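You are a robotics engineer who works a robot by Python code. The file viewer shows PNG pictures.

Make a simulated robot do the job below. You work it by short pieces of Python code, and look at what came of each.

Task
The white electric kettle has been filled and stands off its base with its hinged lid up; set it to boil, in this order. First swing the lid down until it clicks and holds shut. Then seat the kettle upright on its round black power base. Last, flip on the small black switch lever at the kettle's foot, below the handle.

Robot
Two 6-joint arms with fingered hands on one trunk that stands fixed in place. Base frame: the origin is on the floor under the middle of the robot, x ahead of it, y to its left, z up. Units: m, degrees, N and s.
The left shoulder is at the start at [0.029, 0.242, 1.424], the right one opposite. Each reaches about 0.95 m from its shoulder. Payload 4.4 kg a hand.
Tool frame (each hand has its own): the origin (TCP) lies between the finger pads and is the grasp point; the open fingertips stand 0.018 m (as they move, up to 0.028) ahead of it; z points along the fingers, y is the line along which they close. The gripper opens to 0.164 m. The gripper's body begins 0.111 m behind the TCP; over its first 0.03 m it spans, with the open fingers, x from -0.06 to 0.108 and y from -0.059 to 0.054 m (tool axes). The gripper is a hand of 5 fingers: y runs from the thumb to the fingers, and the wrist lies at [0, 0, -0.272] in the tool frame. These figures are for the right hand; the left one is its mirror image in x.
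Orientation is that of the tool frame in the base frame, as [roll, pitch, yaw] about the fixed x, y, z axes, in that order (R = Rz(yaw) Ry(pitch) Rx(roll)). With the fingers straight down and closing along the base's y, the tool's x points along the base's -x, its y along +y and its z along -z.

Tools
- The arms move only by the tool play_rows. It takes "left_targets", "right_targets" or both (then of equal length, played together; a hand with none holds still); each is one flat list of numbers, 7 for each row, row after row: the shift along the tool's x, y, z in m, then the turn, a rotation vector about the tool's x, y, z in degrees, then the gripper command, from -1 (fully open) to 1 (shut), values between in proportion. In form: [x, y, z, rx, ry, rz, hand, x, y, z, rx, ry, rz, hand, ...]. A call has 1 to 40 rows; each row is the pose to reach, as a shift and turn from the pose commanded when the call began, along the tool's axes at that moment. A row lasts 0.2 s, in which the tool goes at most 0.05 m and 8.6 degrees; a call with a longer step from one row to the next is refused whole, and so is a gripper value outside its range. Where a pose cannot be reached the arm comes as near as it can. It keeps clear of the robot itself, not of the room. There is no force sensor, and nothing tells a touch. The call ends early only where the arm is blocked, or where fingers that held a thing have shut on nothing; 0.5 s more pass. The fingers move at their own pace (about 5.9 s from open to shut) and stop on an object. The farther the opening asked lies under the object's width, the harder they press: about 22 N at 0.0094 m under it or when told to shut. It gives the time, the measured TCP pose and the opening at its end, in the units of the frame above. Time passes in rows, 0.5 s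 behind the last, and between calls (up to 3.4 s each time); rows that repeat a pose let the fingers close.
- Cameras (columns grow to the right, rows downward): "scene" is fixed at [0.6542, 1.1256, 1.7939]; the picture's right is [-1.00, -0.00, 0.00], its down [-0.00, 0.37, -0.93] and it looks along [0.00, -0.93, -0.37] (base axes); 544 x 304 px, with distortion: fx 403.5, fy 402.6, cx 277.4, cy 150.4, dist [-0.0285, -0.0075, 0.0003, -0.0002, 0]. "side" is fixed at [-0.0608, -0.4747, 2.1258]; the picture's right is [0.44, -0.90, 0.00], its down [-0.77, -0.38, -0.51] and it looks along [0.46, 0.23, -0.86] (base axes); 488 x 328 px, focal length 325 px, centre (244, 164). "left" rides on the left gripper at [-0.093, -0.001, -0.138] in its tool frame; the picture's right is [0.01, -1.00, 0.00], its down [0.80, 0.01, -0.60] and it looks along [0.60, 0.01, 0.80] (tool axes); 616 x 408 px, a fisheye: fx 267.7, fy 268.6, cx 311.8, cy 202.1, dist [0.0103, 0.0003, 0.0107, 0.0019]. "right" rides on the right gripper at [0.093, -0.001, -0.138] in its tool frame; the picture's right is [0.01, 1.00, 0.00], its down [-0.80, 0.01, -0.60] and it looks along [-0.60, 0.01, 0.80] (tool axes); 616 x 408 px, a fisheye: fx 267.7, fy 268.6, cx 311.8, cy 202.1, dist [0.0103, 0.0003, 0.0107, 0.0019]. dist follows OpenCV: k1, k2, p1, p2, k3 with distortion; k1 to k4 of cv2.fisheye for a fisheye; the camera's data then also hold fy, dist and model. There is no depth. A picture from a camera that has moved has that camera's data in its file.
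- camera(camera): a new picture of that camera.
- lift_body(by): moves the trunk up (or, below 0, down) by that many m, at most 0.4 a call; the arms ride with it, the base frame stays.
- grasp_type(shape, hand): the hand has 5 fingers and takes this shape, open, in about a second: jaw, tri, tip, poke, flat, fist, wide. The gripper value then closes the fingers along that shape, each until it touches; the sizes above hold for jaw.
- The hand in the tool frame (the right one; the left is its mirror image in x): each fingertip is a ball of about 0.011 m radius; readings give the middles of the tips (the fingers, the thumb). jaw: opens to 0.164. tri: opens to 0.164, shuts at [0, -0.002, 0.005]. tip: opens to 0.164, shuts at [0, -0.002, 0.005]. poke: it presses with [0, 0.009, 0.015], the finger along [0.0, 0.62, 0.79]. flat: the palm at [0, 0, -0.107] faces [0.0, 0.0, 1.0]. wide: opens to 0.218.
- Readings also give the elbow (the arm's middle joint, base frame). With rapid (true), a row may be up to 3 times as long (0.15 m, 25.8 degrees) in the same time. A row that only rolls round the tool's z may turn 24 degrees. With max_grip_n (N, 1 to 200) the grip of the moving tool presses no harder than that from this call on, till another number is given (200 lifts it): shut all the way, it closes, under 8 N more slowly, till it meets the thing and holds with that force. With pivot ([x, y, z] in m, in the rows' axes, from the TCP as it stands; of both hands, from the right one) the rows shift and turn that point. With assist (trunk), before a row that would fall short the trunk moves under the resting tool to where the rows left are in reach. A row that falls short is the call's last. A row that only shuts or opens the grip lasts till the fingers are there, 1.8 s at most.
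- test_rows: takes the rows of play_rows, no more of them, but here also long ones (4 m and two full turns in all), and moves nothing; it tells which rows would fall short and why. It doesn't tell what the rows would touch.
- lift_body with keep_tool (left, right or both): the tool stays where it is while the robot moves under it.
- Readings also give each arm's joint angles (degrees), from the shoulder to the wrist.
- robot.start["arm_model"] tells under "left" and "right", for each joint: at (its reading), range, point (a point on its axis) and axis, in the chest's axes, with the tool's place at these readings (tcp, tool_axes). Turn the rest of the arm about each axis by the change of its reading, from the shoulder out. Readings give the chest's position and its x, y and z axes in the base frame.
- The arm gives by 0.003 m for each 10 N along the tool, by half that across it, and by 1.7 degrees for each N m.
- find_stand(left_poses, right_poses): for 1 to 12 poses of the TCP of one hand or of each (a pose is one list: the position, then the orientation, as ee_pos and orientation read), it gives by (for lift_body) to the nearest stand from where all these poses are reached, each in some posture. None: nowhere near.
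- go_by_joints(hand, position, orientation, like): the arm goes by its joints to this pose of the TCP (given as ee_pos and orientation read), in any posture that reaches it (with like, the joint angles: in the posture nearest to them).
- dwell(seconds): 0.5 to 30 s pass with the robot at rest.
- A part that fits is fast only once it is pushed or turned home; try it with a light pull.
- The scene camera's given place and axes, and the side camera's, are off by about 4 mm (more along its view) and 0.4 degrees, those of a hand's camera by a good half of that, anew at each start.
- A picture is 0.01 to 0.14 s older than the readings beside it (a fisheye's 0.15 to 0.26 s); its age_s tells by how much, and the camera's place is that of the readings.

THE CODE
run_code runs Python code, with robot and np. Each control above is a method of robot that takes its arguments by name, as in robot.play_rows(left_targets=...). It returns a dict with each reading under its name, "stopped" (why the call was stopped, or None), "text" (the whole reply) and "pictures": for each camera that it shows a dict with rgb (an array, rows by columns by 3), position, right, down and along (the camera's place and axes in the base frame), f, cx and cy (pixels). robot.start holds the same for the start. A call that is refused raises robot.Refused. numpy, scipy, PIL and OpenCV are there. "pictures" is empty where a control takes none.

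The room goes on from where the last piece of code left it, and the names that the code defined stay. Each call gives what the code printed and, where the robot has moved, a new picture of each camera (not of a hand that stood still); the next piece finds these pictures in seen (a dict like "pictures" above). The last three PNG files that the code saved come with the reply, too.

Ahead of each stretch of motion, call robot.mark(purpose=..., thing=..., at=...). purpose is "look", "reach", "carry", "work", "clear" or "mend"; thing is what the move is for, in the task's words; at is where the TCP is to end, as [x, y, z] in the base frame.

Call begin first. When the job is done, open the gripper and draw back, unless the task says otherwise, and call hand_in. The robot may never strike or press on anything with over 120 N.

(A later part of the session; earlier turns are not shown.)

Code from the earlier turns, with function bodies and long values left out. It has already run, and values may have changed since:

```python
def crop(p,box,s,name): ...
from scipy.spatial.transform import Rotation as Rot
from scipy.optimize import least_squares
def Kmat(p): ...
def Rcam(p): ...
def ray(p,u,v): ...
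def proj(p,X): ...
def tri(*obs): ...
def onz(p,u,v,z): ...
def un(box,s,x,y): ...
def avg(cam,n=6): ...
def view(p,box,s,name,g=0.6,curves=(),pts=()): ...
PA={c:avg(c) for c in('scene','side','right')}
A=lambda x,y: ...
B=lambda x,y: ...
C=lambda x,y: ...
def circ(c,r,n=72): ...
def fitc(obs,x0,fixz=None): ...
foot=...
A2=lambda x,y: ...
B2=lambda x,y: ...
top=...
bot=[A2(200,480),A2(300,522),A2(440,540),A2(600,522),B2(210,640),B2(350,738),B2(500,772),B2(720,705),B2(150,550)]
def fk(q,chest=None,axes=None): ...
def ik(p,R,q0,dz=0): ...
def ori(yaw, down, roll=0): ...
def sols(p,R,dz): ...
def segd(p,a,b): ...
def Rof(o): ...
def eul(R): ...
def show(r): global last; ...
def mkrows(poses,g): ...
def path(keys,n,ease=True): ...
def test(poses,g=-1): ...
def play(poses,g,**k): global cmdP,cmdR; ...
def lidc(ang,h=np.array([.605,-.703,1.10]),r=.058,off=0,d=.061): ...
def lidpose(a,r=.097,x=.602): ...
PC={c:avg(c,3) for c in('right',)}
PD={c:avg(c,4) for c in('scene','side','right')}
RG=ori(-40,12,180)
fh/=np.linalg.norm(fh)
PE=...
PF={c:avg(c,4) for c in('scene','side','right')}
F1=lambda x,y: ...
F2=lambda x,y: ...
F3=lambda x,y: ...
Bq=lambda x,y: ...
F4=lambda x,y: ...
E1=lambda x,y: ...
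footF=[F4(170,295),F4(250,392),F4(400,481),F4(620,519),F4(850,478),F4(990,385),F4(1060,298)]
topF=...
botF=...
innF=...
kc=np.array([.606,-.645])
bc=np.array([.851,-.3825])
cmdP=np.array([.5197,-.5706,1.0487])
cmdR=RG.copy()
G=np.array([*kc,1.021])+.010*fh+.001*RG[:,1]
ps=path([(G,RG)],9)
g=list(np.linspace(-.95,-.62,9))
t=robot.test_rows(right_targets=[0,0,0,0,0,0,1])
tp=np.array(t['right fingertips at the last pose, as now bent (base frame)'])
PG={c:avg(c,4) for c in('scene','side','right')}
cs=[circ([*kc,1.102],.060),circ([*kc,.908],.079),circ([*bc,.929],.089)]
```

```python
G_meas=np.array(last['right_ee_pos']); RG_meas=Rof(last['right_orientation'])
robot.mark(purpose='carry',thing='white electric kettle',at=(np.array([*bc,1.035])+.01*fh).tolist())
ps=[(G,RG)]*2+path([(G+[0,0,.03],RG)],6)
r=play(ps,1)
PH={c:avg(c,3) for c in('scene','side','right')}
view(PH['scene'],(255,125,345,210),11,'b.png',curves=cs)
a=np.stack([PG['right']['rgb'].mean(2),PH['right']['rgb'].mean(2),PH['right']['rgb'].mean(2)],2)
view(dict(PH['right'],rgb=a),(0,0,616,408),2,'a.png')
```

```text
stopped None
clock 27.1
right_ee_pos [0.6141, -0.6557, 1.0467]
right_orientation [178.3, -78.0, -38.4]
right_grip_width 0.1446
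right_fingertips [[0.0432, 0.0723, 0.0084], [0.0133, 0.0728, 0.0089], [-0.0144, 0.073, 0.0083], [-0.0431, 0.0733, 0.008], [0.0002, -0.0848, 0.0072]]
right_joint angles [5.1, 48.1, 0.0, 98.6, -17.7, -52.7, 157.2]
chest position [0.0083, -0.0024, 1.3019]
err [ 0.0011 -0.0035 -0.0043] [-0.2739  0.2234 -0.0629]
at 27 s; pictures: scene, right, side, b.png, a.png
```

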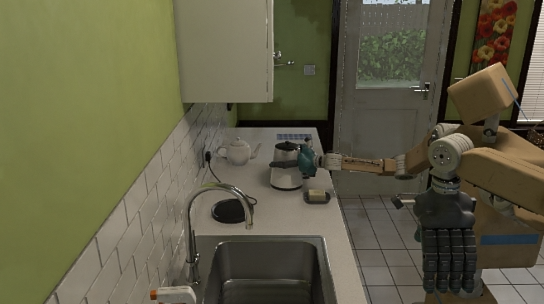

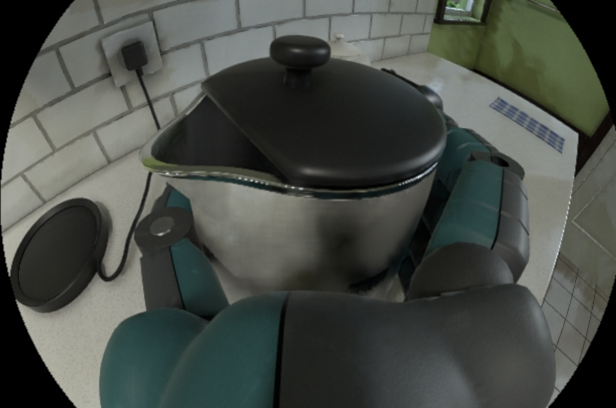

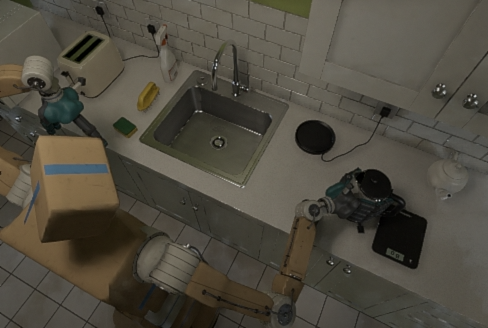

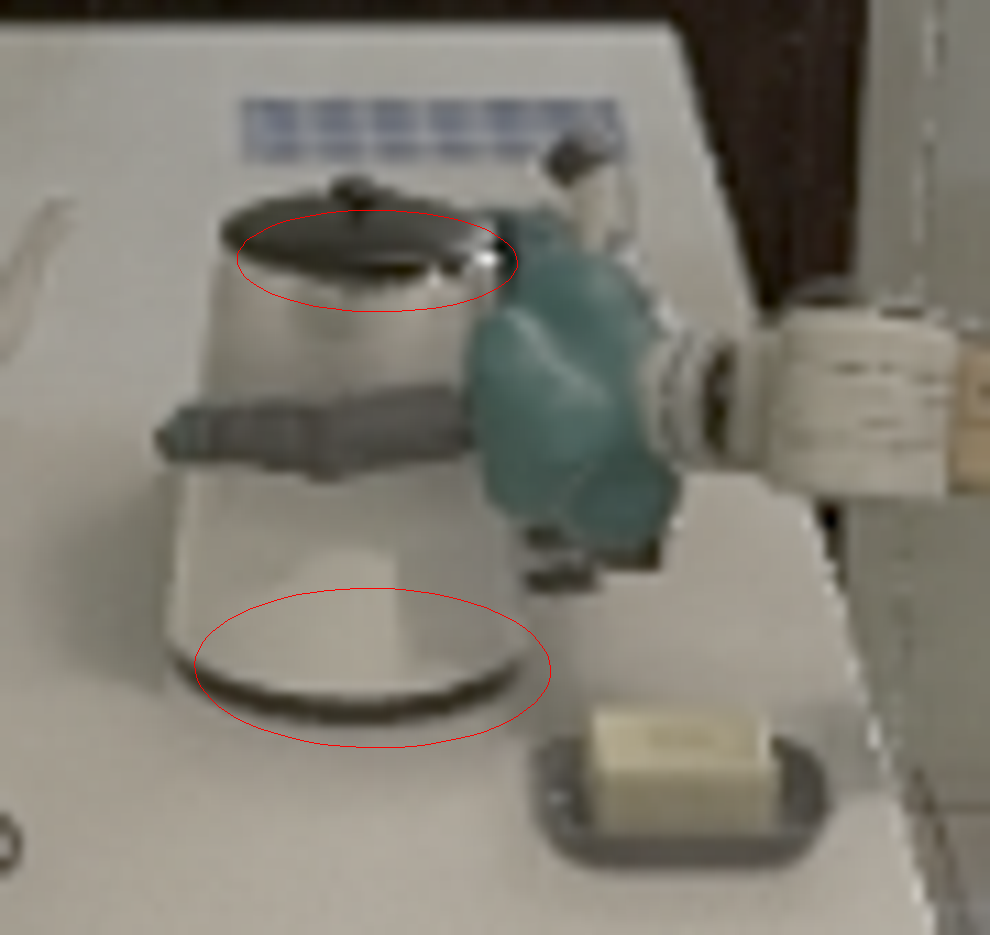

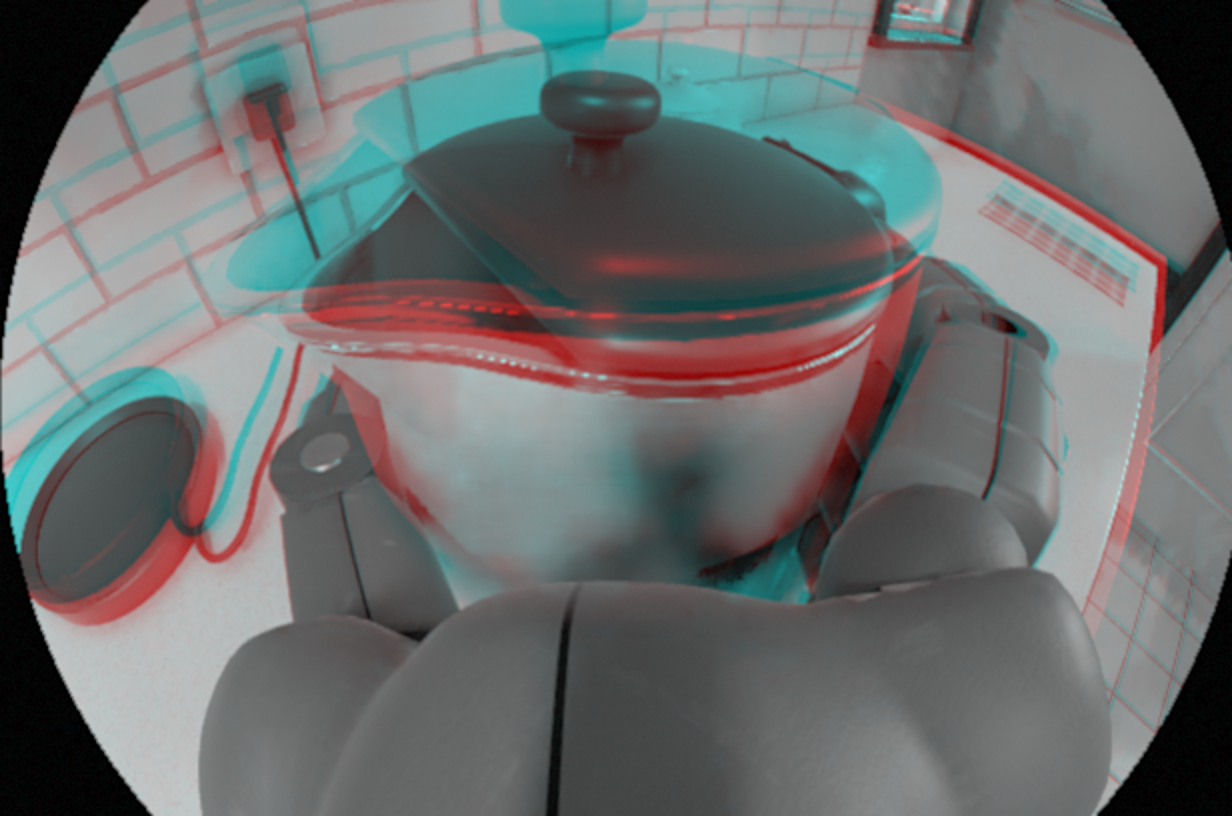

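```python
t=robot.test_rows(right_targets=[0,0,0,0,0,0,1])
tp=np.array(t['right fingertips at the last pose, as now bent (base frame)']); print((tp-cmdP)@cmdR)
PH2={c:avg(c,4) for c in('scene','side','right')}
print(np.abs(PH2['right']['rgb']-PH['right']['rgb']).mean())
k2=kc+[.008,-.009]
cs2=[circ([*k2,1.102],.060),circ([*k2,.908],.079)]
view(PH2['right'],(0,0,616,408),2,'a.png',curves=cs2)
view(PH2['scene'],(255,125,345,210),11,'b.png',curves=cs2)
view(PH2['side'],(310,155,415,250),10,'c.png',curves=cs2,g=.5)
```

```text
[[ 0.0426  0.073   0.0082]
 [ 0.0131  0.0725  0.0087]
 [-0.0145  0.0735  0.0087]
 [-0.0431  0.073   0.009 ]
 [-0.0004 -0.0847  0.0075]]
0.6824638630704806
at 27 s; pictures: scene, side, a.png, b.png, c.png
```

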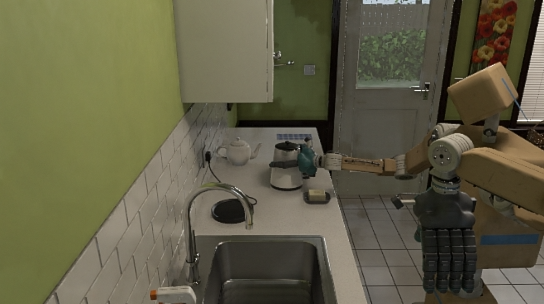

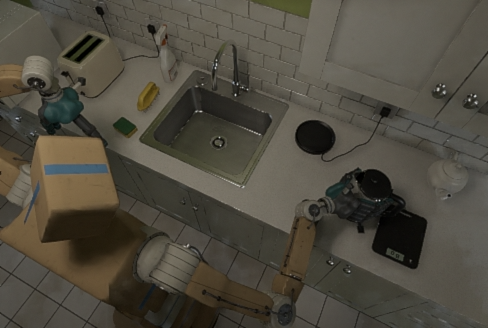

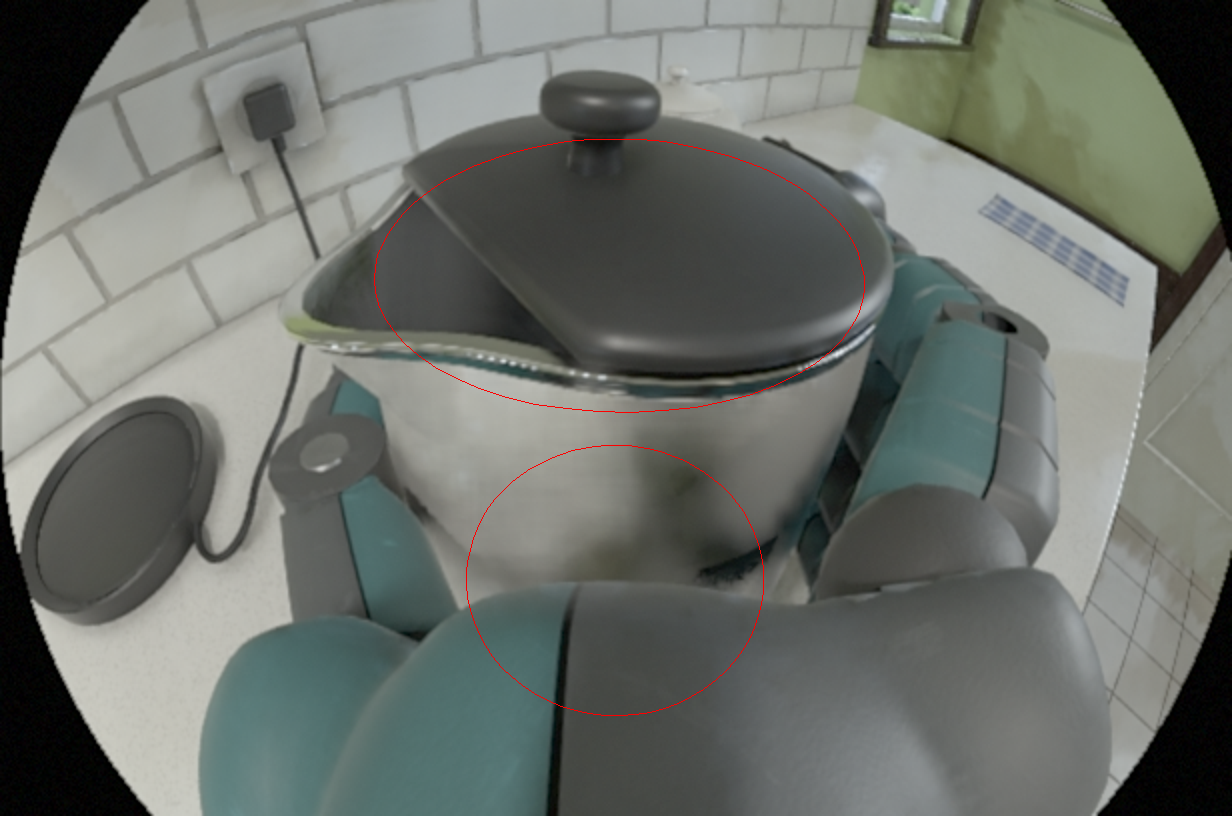

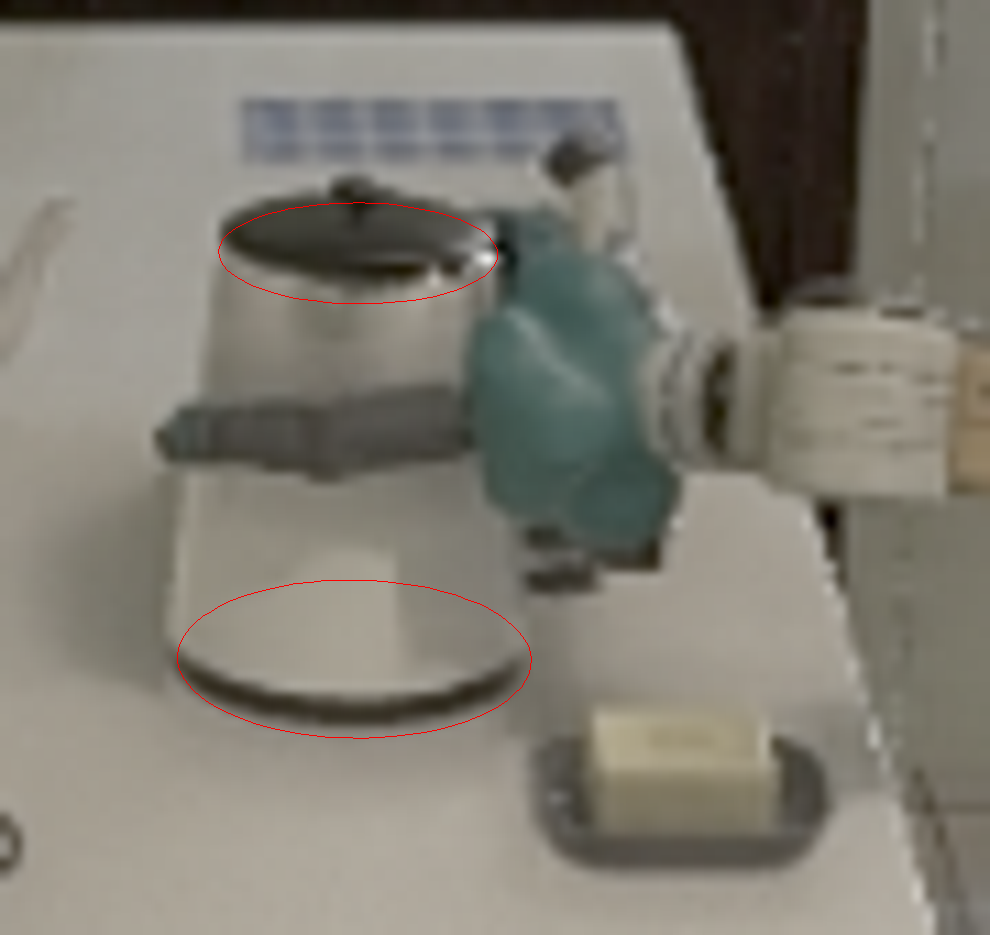

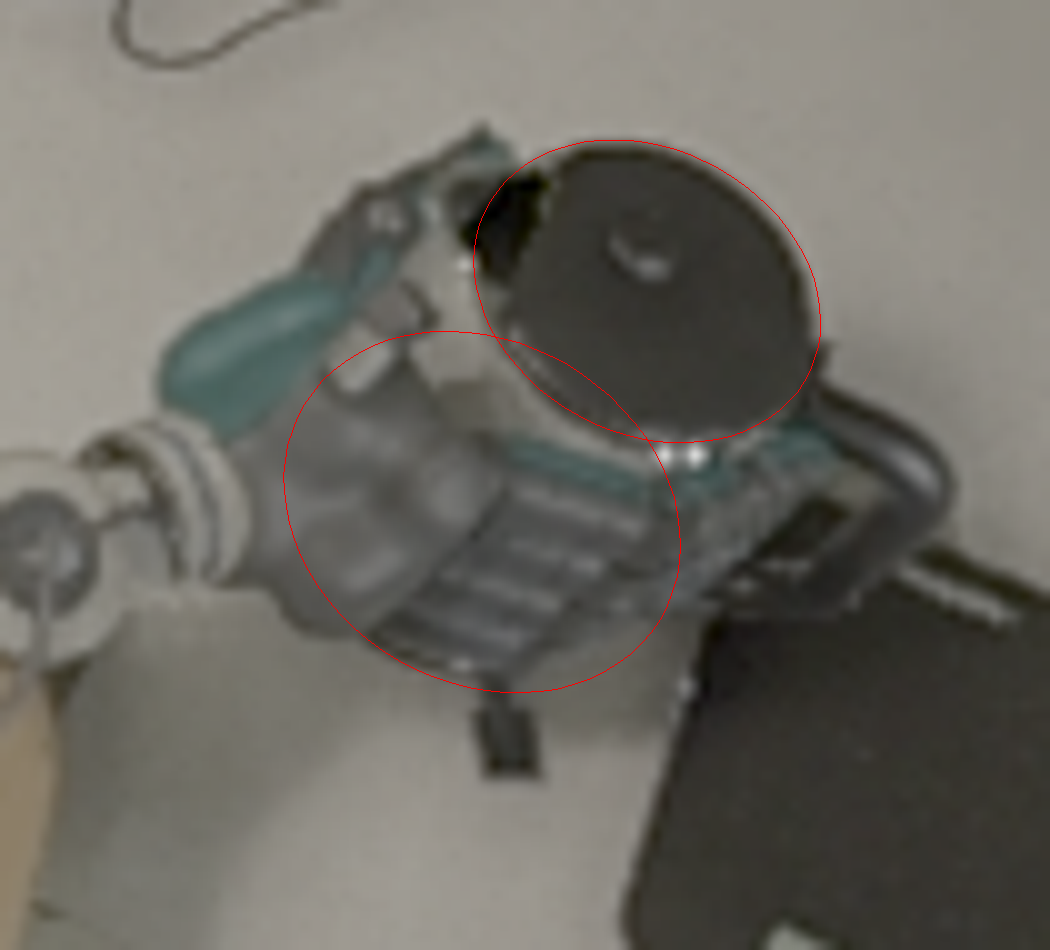

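```python
view(PG['right'],(90,0,490,190),3.5,'a.png',g=.5)
view(PH2['right'],(120,20,470,210),4,'b.png',g=.5)
view(PF['right'],(215,5,410,95),7,'c.png',g=.5)
```

```text
at 27 s; pictures: a.png, b.png, c.png
```

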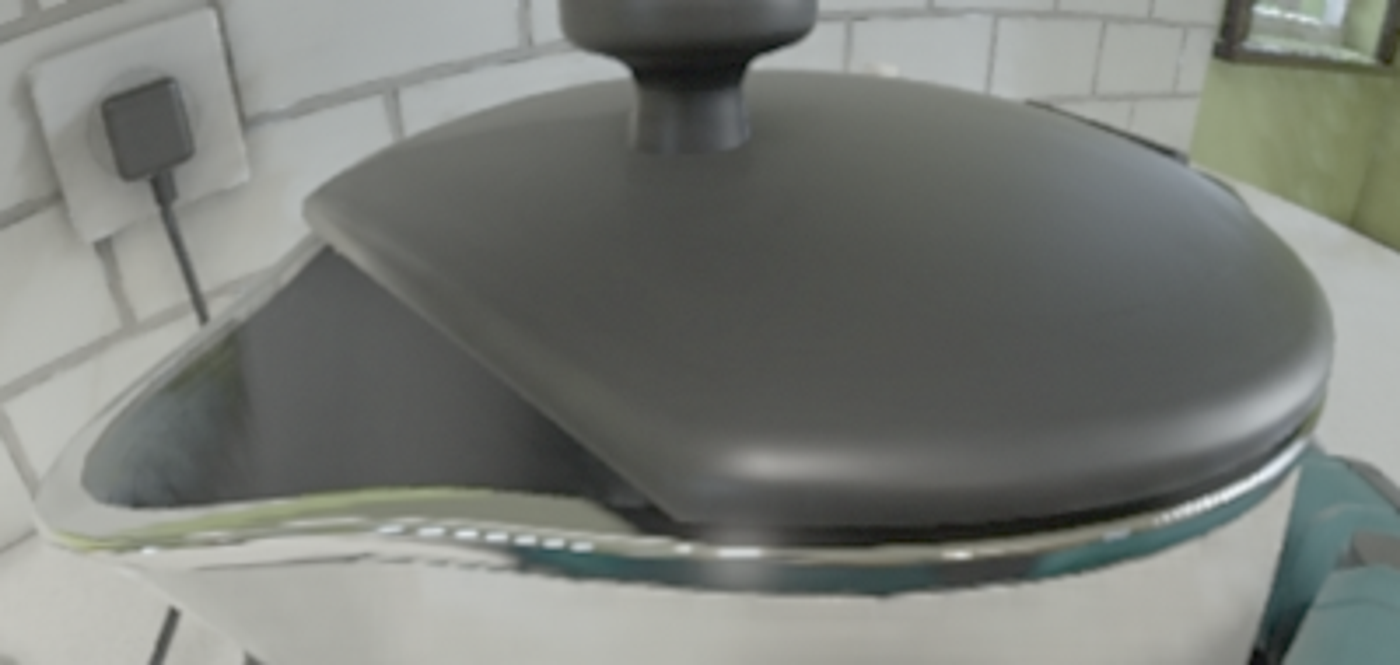

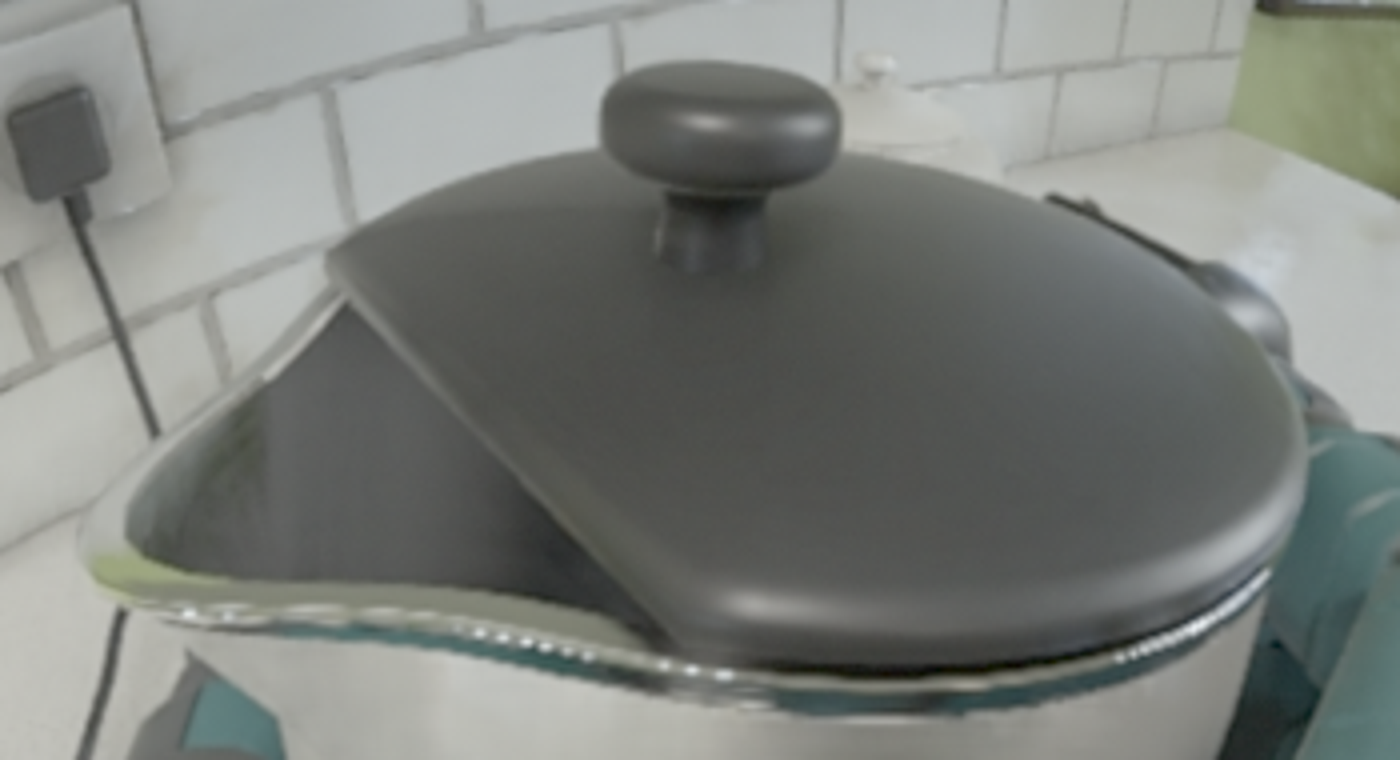

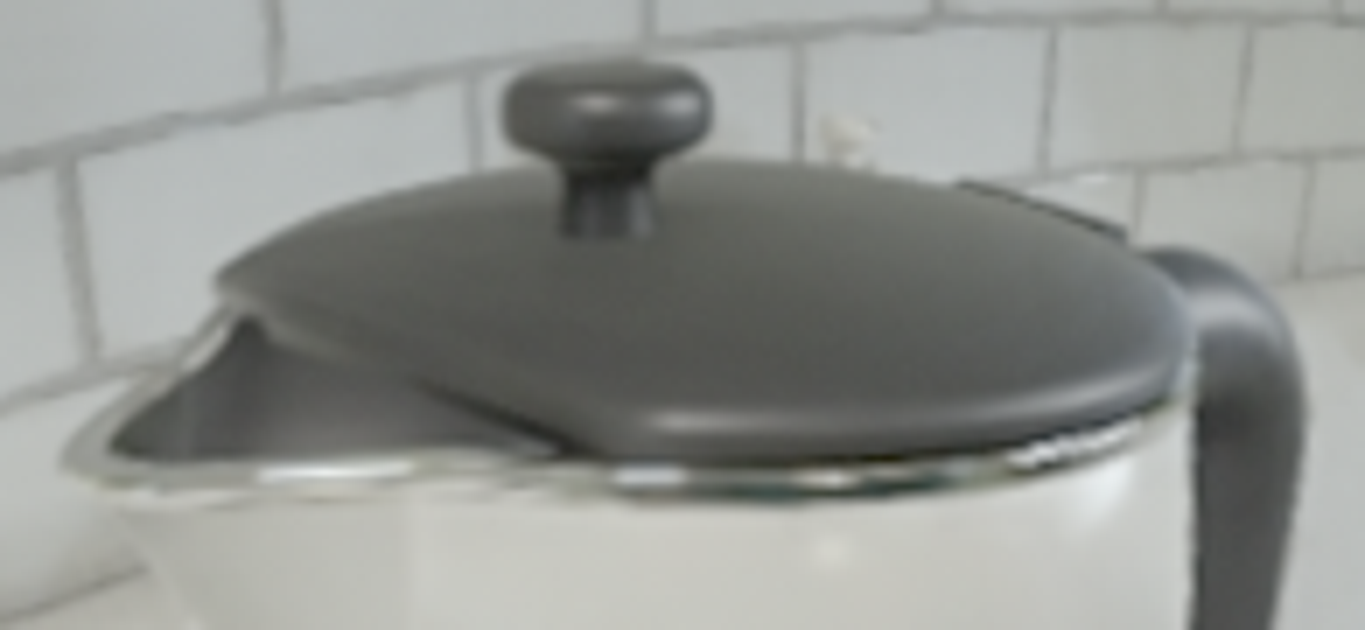

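```python
G1=lambda x,y:(PG['right'],*un((90,0),3.5,x,y))
H1=lambda x,y:(PH2['right'],*un((120,20),4,x,y))
F5=lambda x,y:(PF['right'],*un((215,5),7,x,y))
feat={'stem':(G1(690,138),F5(607,231),H1(711,255)),'cornerFar':(G1(303,210),F5(215,284),H1(325,264)),'cornerNear':(G1(678,522),F5(590,451),H1(680,643)),'spout':(G1(82,478),F5(110,449),H1(128,528)),'hinge':(G1(1030,103),F5(958,184),H1(1050,198))}
M={}
for k,(a,b,c) in feat.items():
    M[k],e=tri(a,b); print(k,M[k],e)
o,d=ray(*F5(608,108)); s=((M['stem']-o)[:2]@d[:2])/(d[:2]@d[:2]); M['knob']=o+s*d; print(M['knob'])
band=[G1(700,588),G1(850,597),G1(1000,585),G1(1150,552),G1(1250,503),F5(700,503),F5(830,505),F5(960,492),F5(1080,462)]
bandc,e=fitc(band,[.606,-.645,1.098,.06]); print(bandc,e)
K0=np.array([*kc,.908])
def kpose(obs,bandobs=(),footobs=(),x0=np.zeros(6)):
    def T(x,X): return (np.atleast_2d(X)-K0)@Rot.from_rotvec(x[3:]).as_matrix().T+K0+x[:3]
    def dcurve(p,u,v,X):
        q=proj(p,X); i=np.hypot(q[:-1,0]-u,q[:-1,1]-v).argmin(); t=q[i+1]-q[i]; t/=np.linalg.norm(t); return t[0]*(v-q[i,1])-t[1]*(u-q[i,0])
    def res(x):
        out=[]
        for k,(p,u,v) in obs.items(): out+=list(proj(p,T(x,M[k]))[0]-[u,v])
        for p,u,v in bandobs: out.append(dcurve(p,u,v,T(x,circ(bandc[:3],bandc[3],400))))
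        for p,u,v in footobs: out.append(dcurve(p,u,v,T(x,circ(K0,.079,400))))
        return out
    r=least_squares(res,x0); f=T(r.x,circ(K0,.079))
    print('foot centre',K0+r.x[:3],'rot',np.degrees(r.x[3:]).round(1),'foot z',f[:,2].min().round(4),f[:,2].max().round(4),'res',r.fun.round(1)); return r.x
obs={k:v[2] for k,v in feat.items()}; obs['knob']=H1(722,125)
x=kpose(obs,[H1(760,709),H1(900,717),H1(1040,700),H1(1160,662),H1(1240,612)])
```

```text
stem [ 0.5935 -0.6227  1.1185] [0.0001, 0.0001]
cornerFar [ 0.6411 -0.5998  1.1083] [0.0002, 0.0002]
cornerNear [ 0.5628 -0.5982  1.1069] [0.0012, 0.0012]
spout [ 0.6033 -0.5676  1.105 ] [0.0004, 0.0004]
hinge [ 0.6183 -0.7049  1.1093] [0.0002, 0.0002]
[ 0.5933 -0.6229  1.1324]
[ 0.6043 -0.6418  1.1013  0.0599] [-1.01  0.94  0.69  0.37 -0.54 -0.77  0.18  0.09 -0.54]
foot centre [ 0.6126 -0.6408  0.9151] rot [ 4.7 -0.5 -2.3] foot z 0.9086 0.9216 res [ 1.   2.7 -0.3  0.2 -1.3 -0.2 -0.5  0.4 -0.4 -1.   1.6 -1.   0.1  0.9  0.3 -0.2 -0. ]
at 27 s; pictures: none, as the robot has not moved
```

```python
xH=x.copy(); H_P=np.array(last['right_ee_pos']); H_R=Rof(last['right_orientation'])
dR=Rot.from_rotvec([-4.7,.5,0],degrees=True).as_matrix()
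ps=path([(cmdP+[0,.006,.018],dR@cmdR)],7)
t=test(ps,1)
if 'every row is in reach' in t:
    r=play(ps,1)
    PI={c:avg(c,3) for c in('scene','side','right')}
    view(PI['scene'],(255,115,345,200),11,'b.png',curves=cs)
    def ana(p,q,name):
        a=np.stack([p['rgb'].mean(2),q['rgb'].mean(2),q['rgb'].mean(2)],2); view(dict(q,rgb=a),(0,0,616,408),2,name)
    ana(PH2['right'],PI['right'],'a.png')
```

```text
every row is in reach
right fingertips at the last pose, as now bent (base frame): [[0.58, -0.71, 1.114], [0.575, -0.708, 1.086], [0.57, -0.707, 1.058], [0.565, -0.705, 1.03], [0.673, -0.586, 1.061]]
stopped None
clock 28.9
right_ee_pos [0.6139, -0.6491, 1.0658]
right_orientation [156.7, -79.8, -17.2]
right_grip_width 0.1234
right_fingertips [[0.0432, 0.0664, 0.007], [0.0134, 0.0663, 0.0077], [-0.0134, 0.0661, 0.0072], [-0.0434, 0.0662, 0.007], [-0.0002, -0.0789, 0.004]]
right_joint angles [5.5, 47.5, 0.0, 100.5, -21.0, -54.3, 154.4]
chest position [0.0096, -0.0017, 1.3011]
err [ 0.0009 -0.0029 -0.0032] [-0.0569  0.0817 -0.0816]
at 29 s; pictures: scene, right, side, b.png, a.png
```

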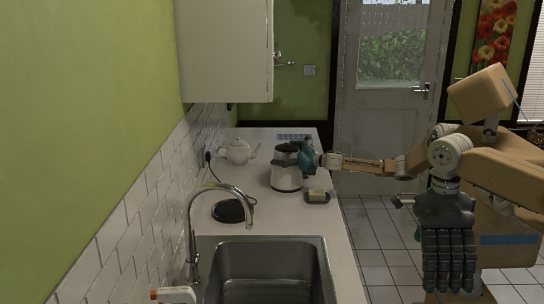

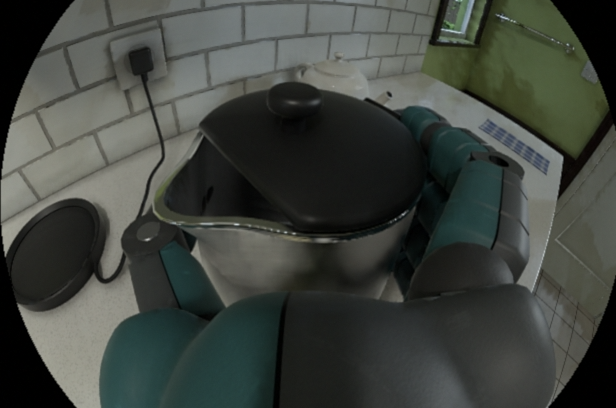

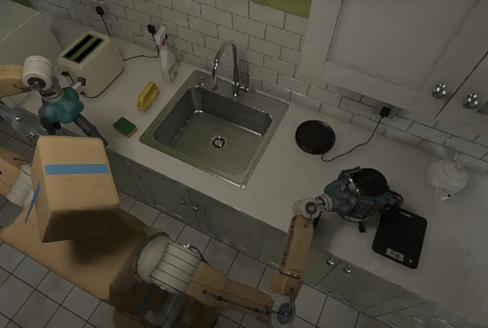

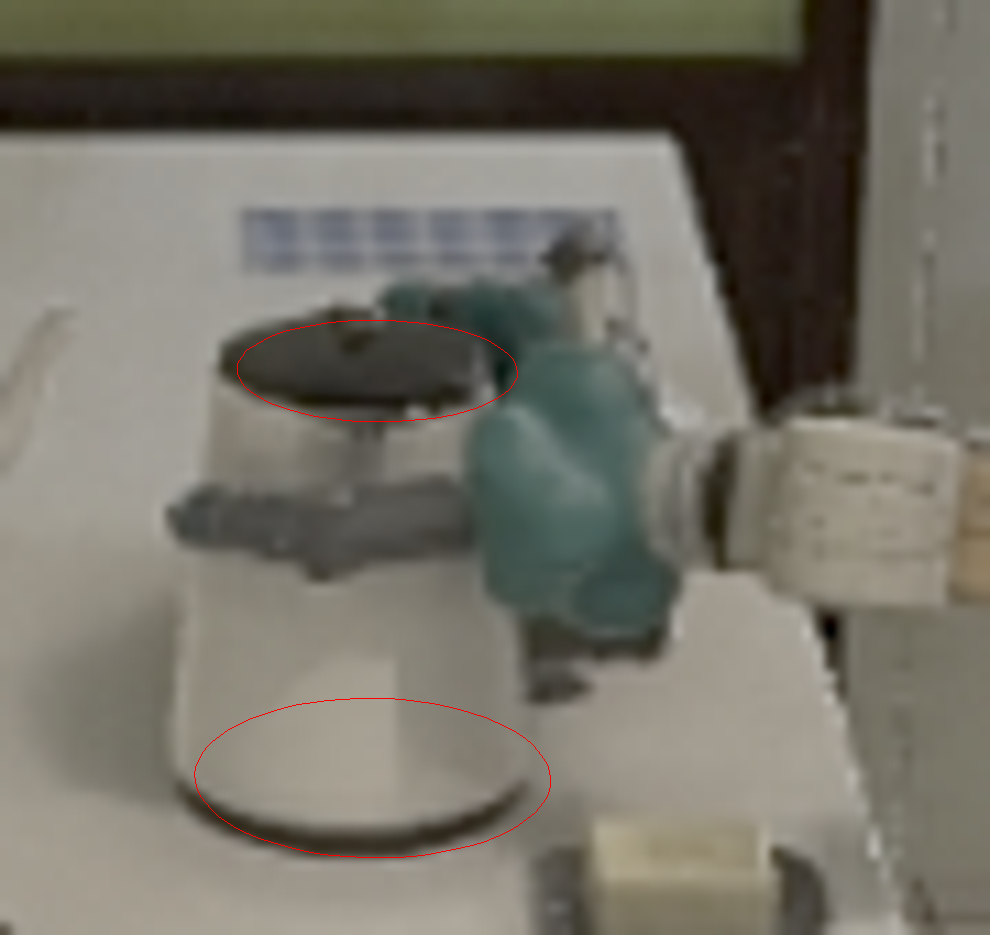

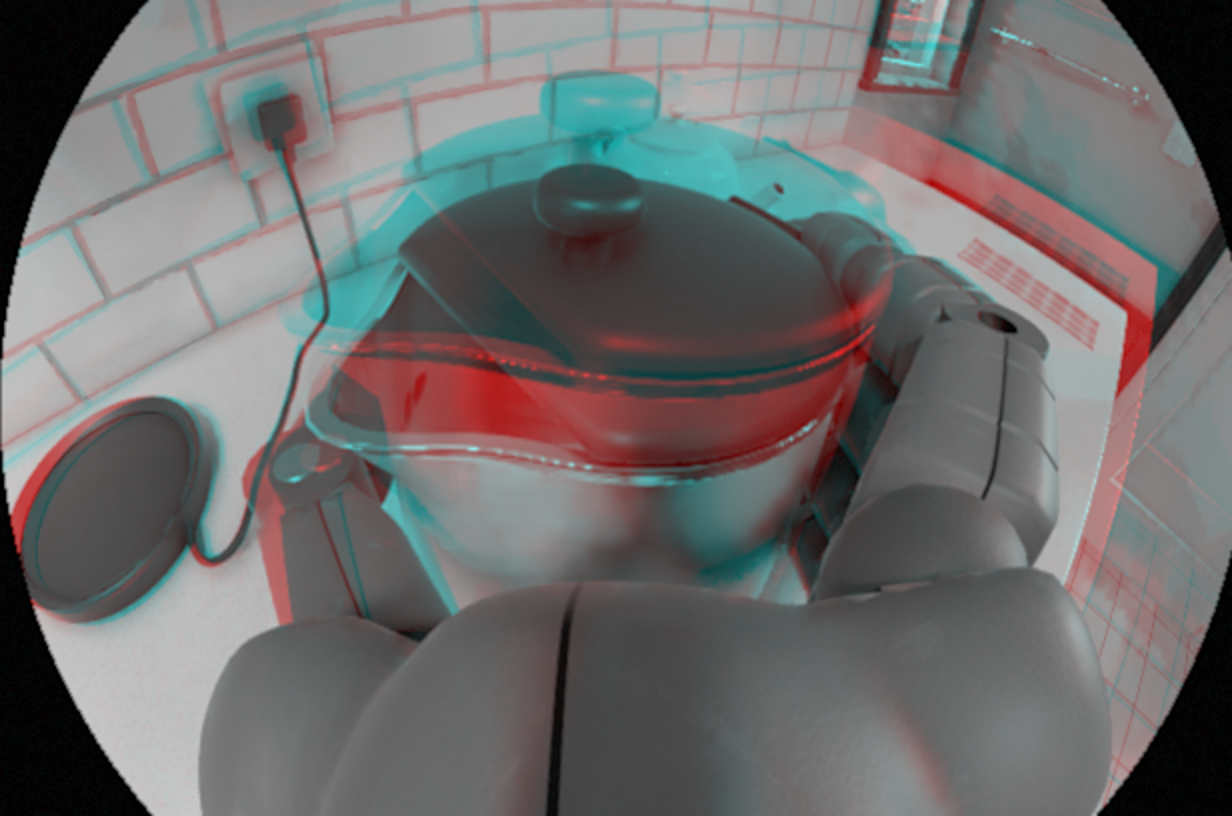

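```python
def gridlines(x=.605):
    L=[]
    for z in(.94,.96,1.06,1.08,1.10): L.append(np.c_[np.full(20,x),np.linspace(-.79,-.69,20),np.full(20,z)])
    for y in(-.72,-.74,-.76,-.78): L.append(np.c_[np.full(20,x),np.full(20,y),np.linspace(.93,1.1,20)])
    return L
view(PA['right'],(335,210,395,280),16,'a.png',g=.42)
view(PC['right'],(100,0,220,160),7,'b.png',g=.42)
view(PI['right'],(120,60,470,260),4,'c.png',g=.5)
```

```text
at 29 s; pictures: a.png, b.png, c.png
```

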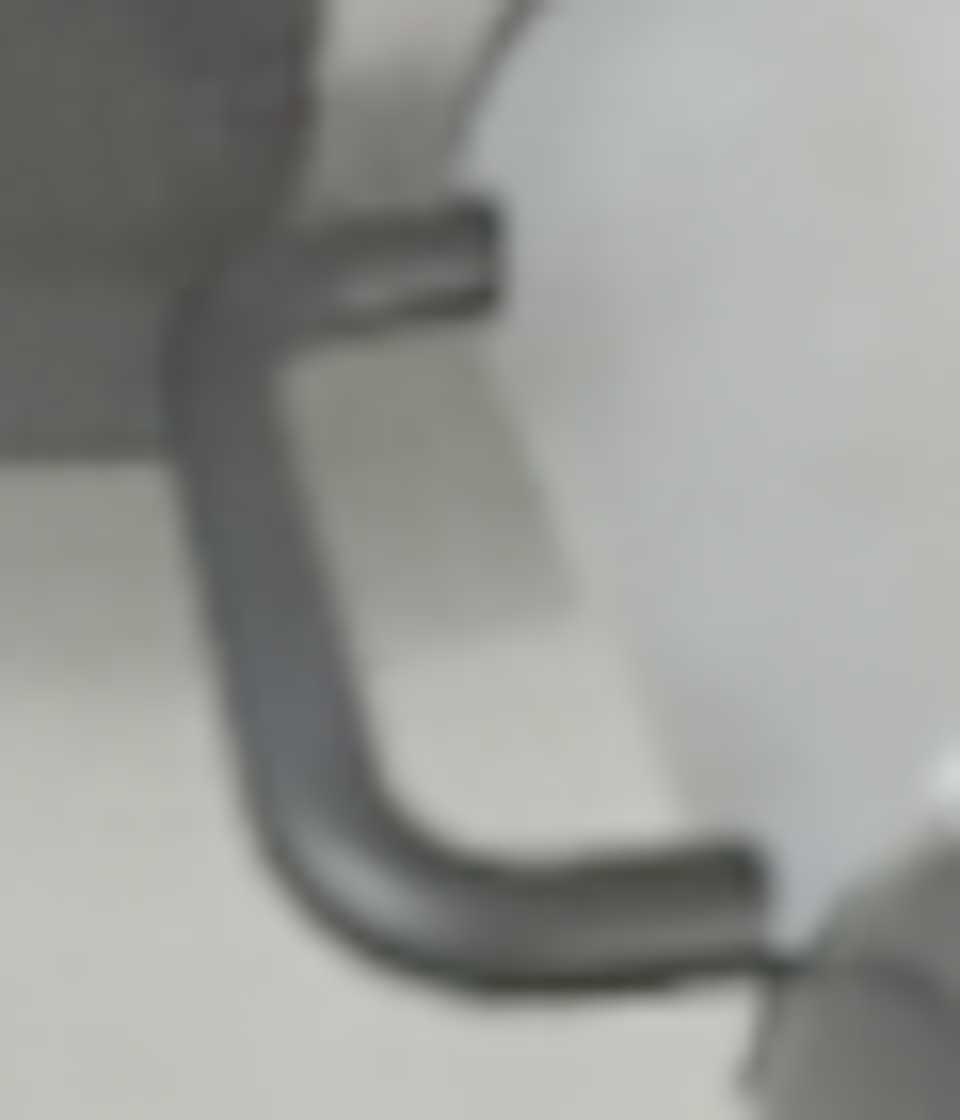

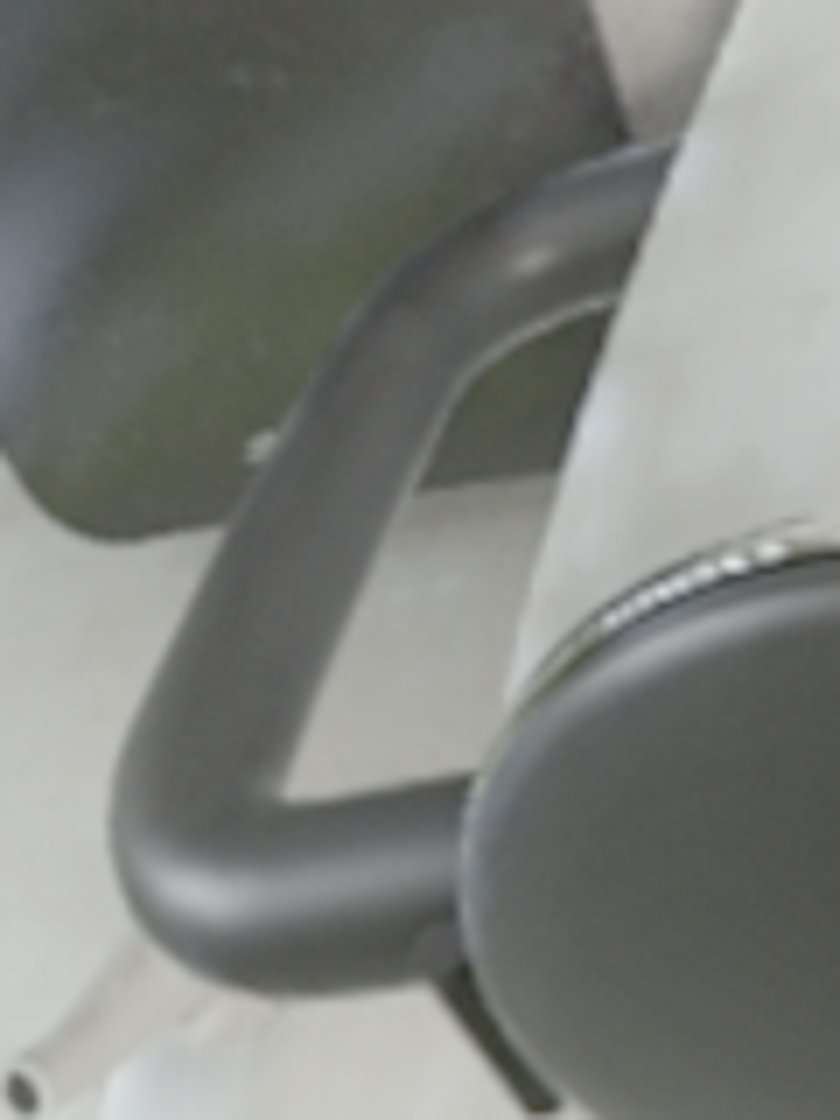

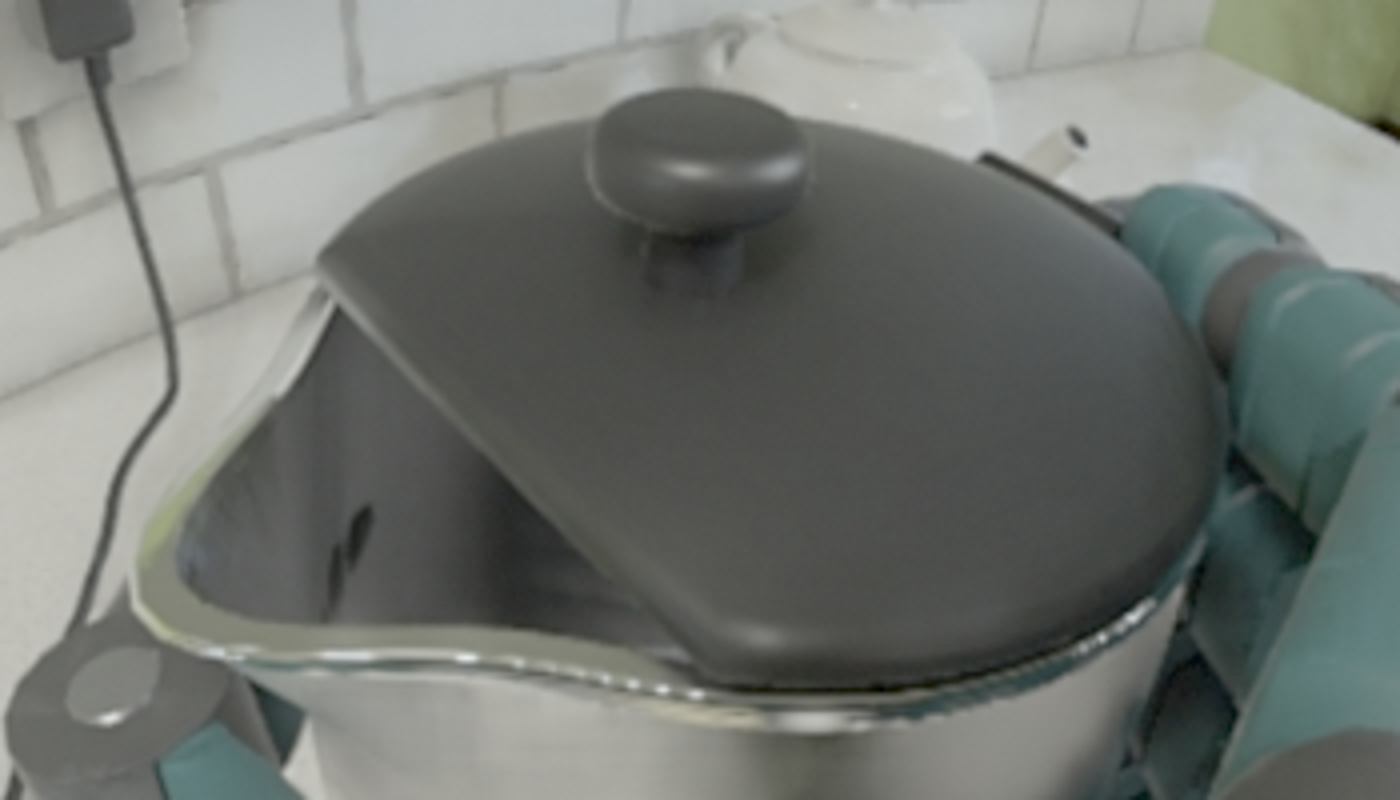

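```python
I1=lambda x,y:(PI['right'],*un((120,60),4,x,y))
xI=kpose({'knob':I1(699,160),'cornerFar':I1(317,263),'cornerNear':I1(700,672),'spout':I1(178,560),'hinge':I1(982,157)},[I1(760,728),I1(870,733),I1(980,712),I1(1080,672),I1(1150,622)])
A3=lambda x,y:(PA['right'],*un((335,210),16,x,y))
C3=lambda x,y:(PC['right'],*un((100,0),7,x,y))
D3=lambda x,y:(PD['right'],*un((130,0),4,x,y))
edge=[A3(450,203),A3(340,222),A3(450,322),A3(340,345),A3(172,470),A3(205,630),A3(245,800),A3(300,470),A3(340,630),A3(375,770),A3(430,845),A3(330,945),A3(520,862),A3(520,1003),A3(690,845),A3(690,990),
 Bq(122,120),Bq(145,240),Bq(210,120),Bq(235,215),Bq(280,263),Bq(205,333),Bq(330,374),Bq(440,370),Bq(350,272),Bq(440,272),
 C3(620,152),C3(490,205),C3(590,303),C3(500,345),C3(410,490),C3(330,660),C3(295,760),C3(220,545),C3(150,690),C3(110,820),C3(170,950),C3(320,993),C3(400,785),C3(360,320),
 F1(861,280),F1(848,380),F1(828,495),F1(820,197),B(935,570),B(880,495),B(830,468)]
from scipy.spatial import cKDTree
def loop(h,n=60):
    az,rv,zt,zb,rc=h[:5]; t=np.linspace(0,np.pi/2,n)
    r=np.r_[np.linspace(.05,rv-rc,n),rv-rc+rc*np.sin(t),np.full(2*n,rv),rv-rc+rc*np.cos(t),np.linspace(rv-rc,.06,n)]
    z=np.r_[np.full(n,zt),zt-rc+rc*np.cos(t),np.linspace(zt-rc,zb+rc,2*n),zb+rc-rc*np.sin(t),np.full(n,zb)]
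    return np.c_[kc[0]+r*np.cos(az),kc[1]+r*np.sin(az),z]
def res(h):
    L=loop(h); out=[]
    for e in edge:
        o,d=ray(*e); out.append(np.linalg.norm(np.cross(L-o,d),axis=1).min()-h[5])
    return np.array(out)*1000
rr=least_squares(res,[np.radians(269),.122,1.08,.947,.025,.009],x_scale=[.1,.01,.01,.01,.01,.01]); hh=rr.x
print(np.degrees(hh[0]),hh[1:],rr.fun.round(1))
```

```text
foot centre [ 0.6094 -0.6337  0.9124] rot [2.4 0.5 1.7] foot z 0.909 0.9157 res [ 3.6  2.  -0.7  0.9 -0.9  1.8 -2.4  1.   1.6 -0.4  0.6  2.3  1.6  0.8  0. ]
268.54192334560184 [0.1217 1.0842 0.9412 0.0302 0.0105] [ 1.  -1.5 -2.4 -0.1  1.8 -0.  -2.6 -3.  -0.9  0.9  0.1 -1.5  1.4 -2.5  3.7 -4.   1.4 -1.3 -1.5  1.1 -1.8  2.1  2.9  0.7 -1.3  0.  -0.3 -0.7  2.5 -0.1 -0.6
  0.7  2.3  0.4 -0.9  0.7  1.8  2.   0.6  0.4  0.7 -0.7  0.1  4.3 -4.2 -1.3 -0.2]
at 29 s; pictures: none, as the robot has not moved
```

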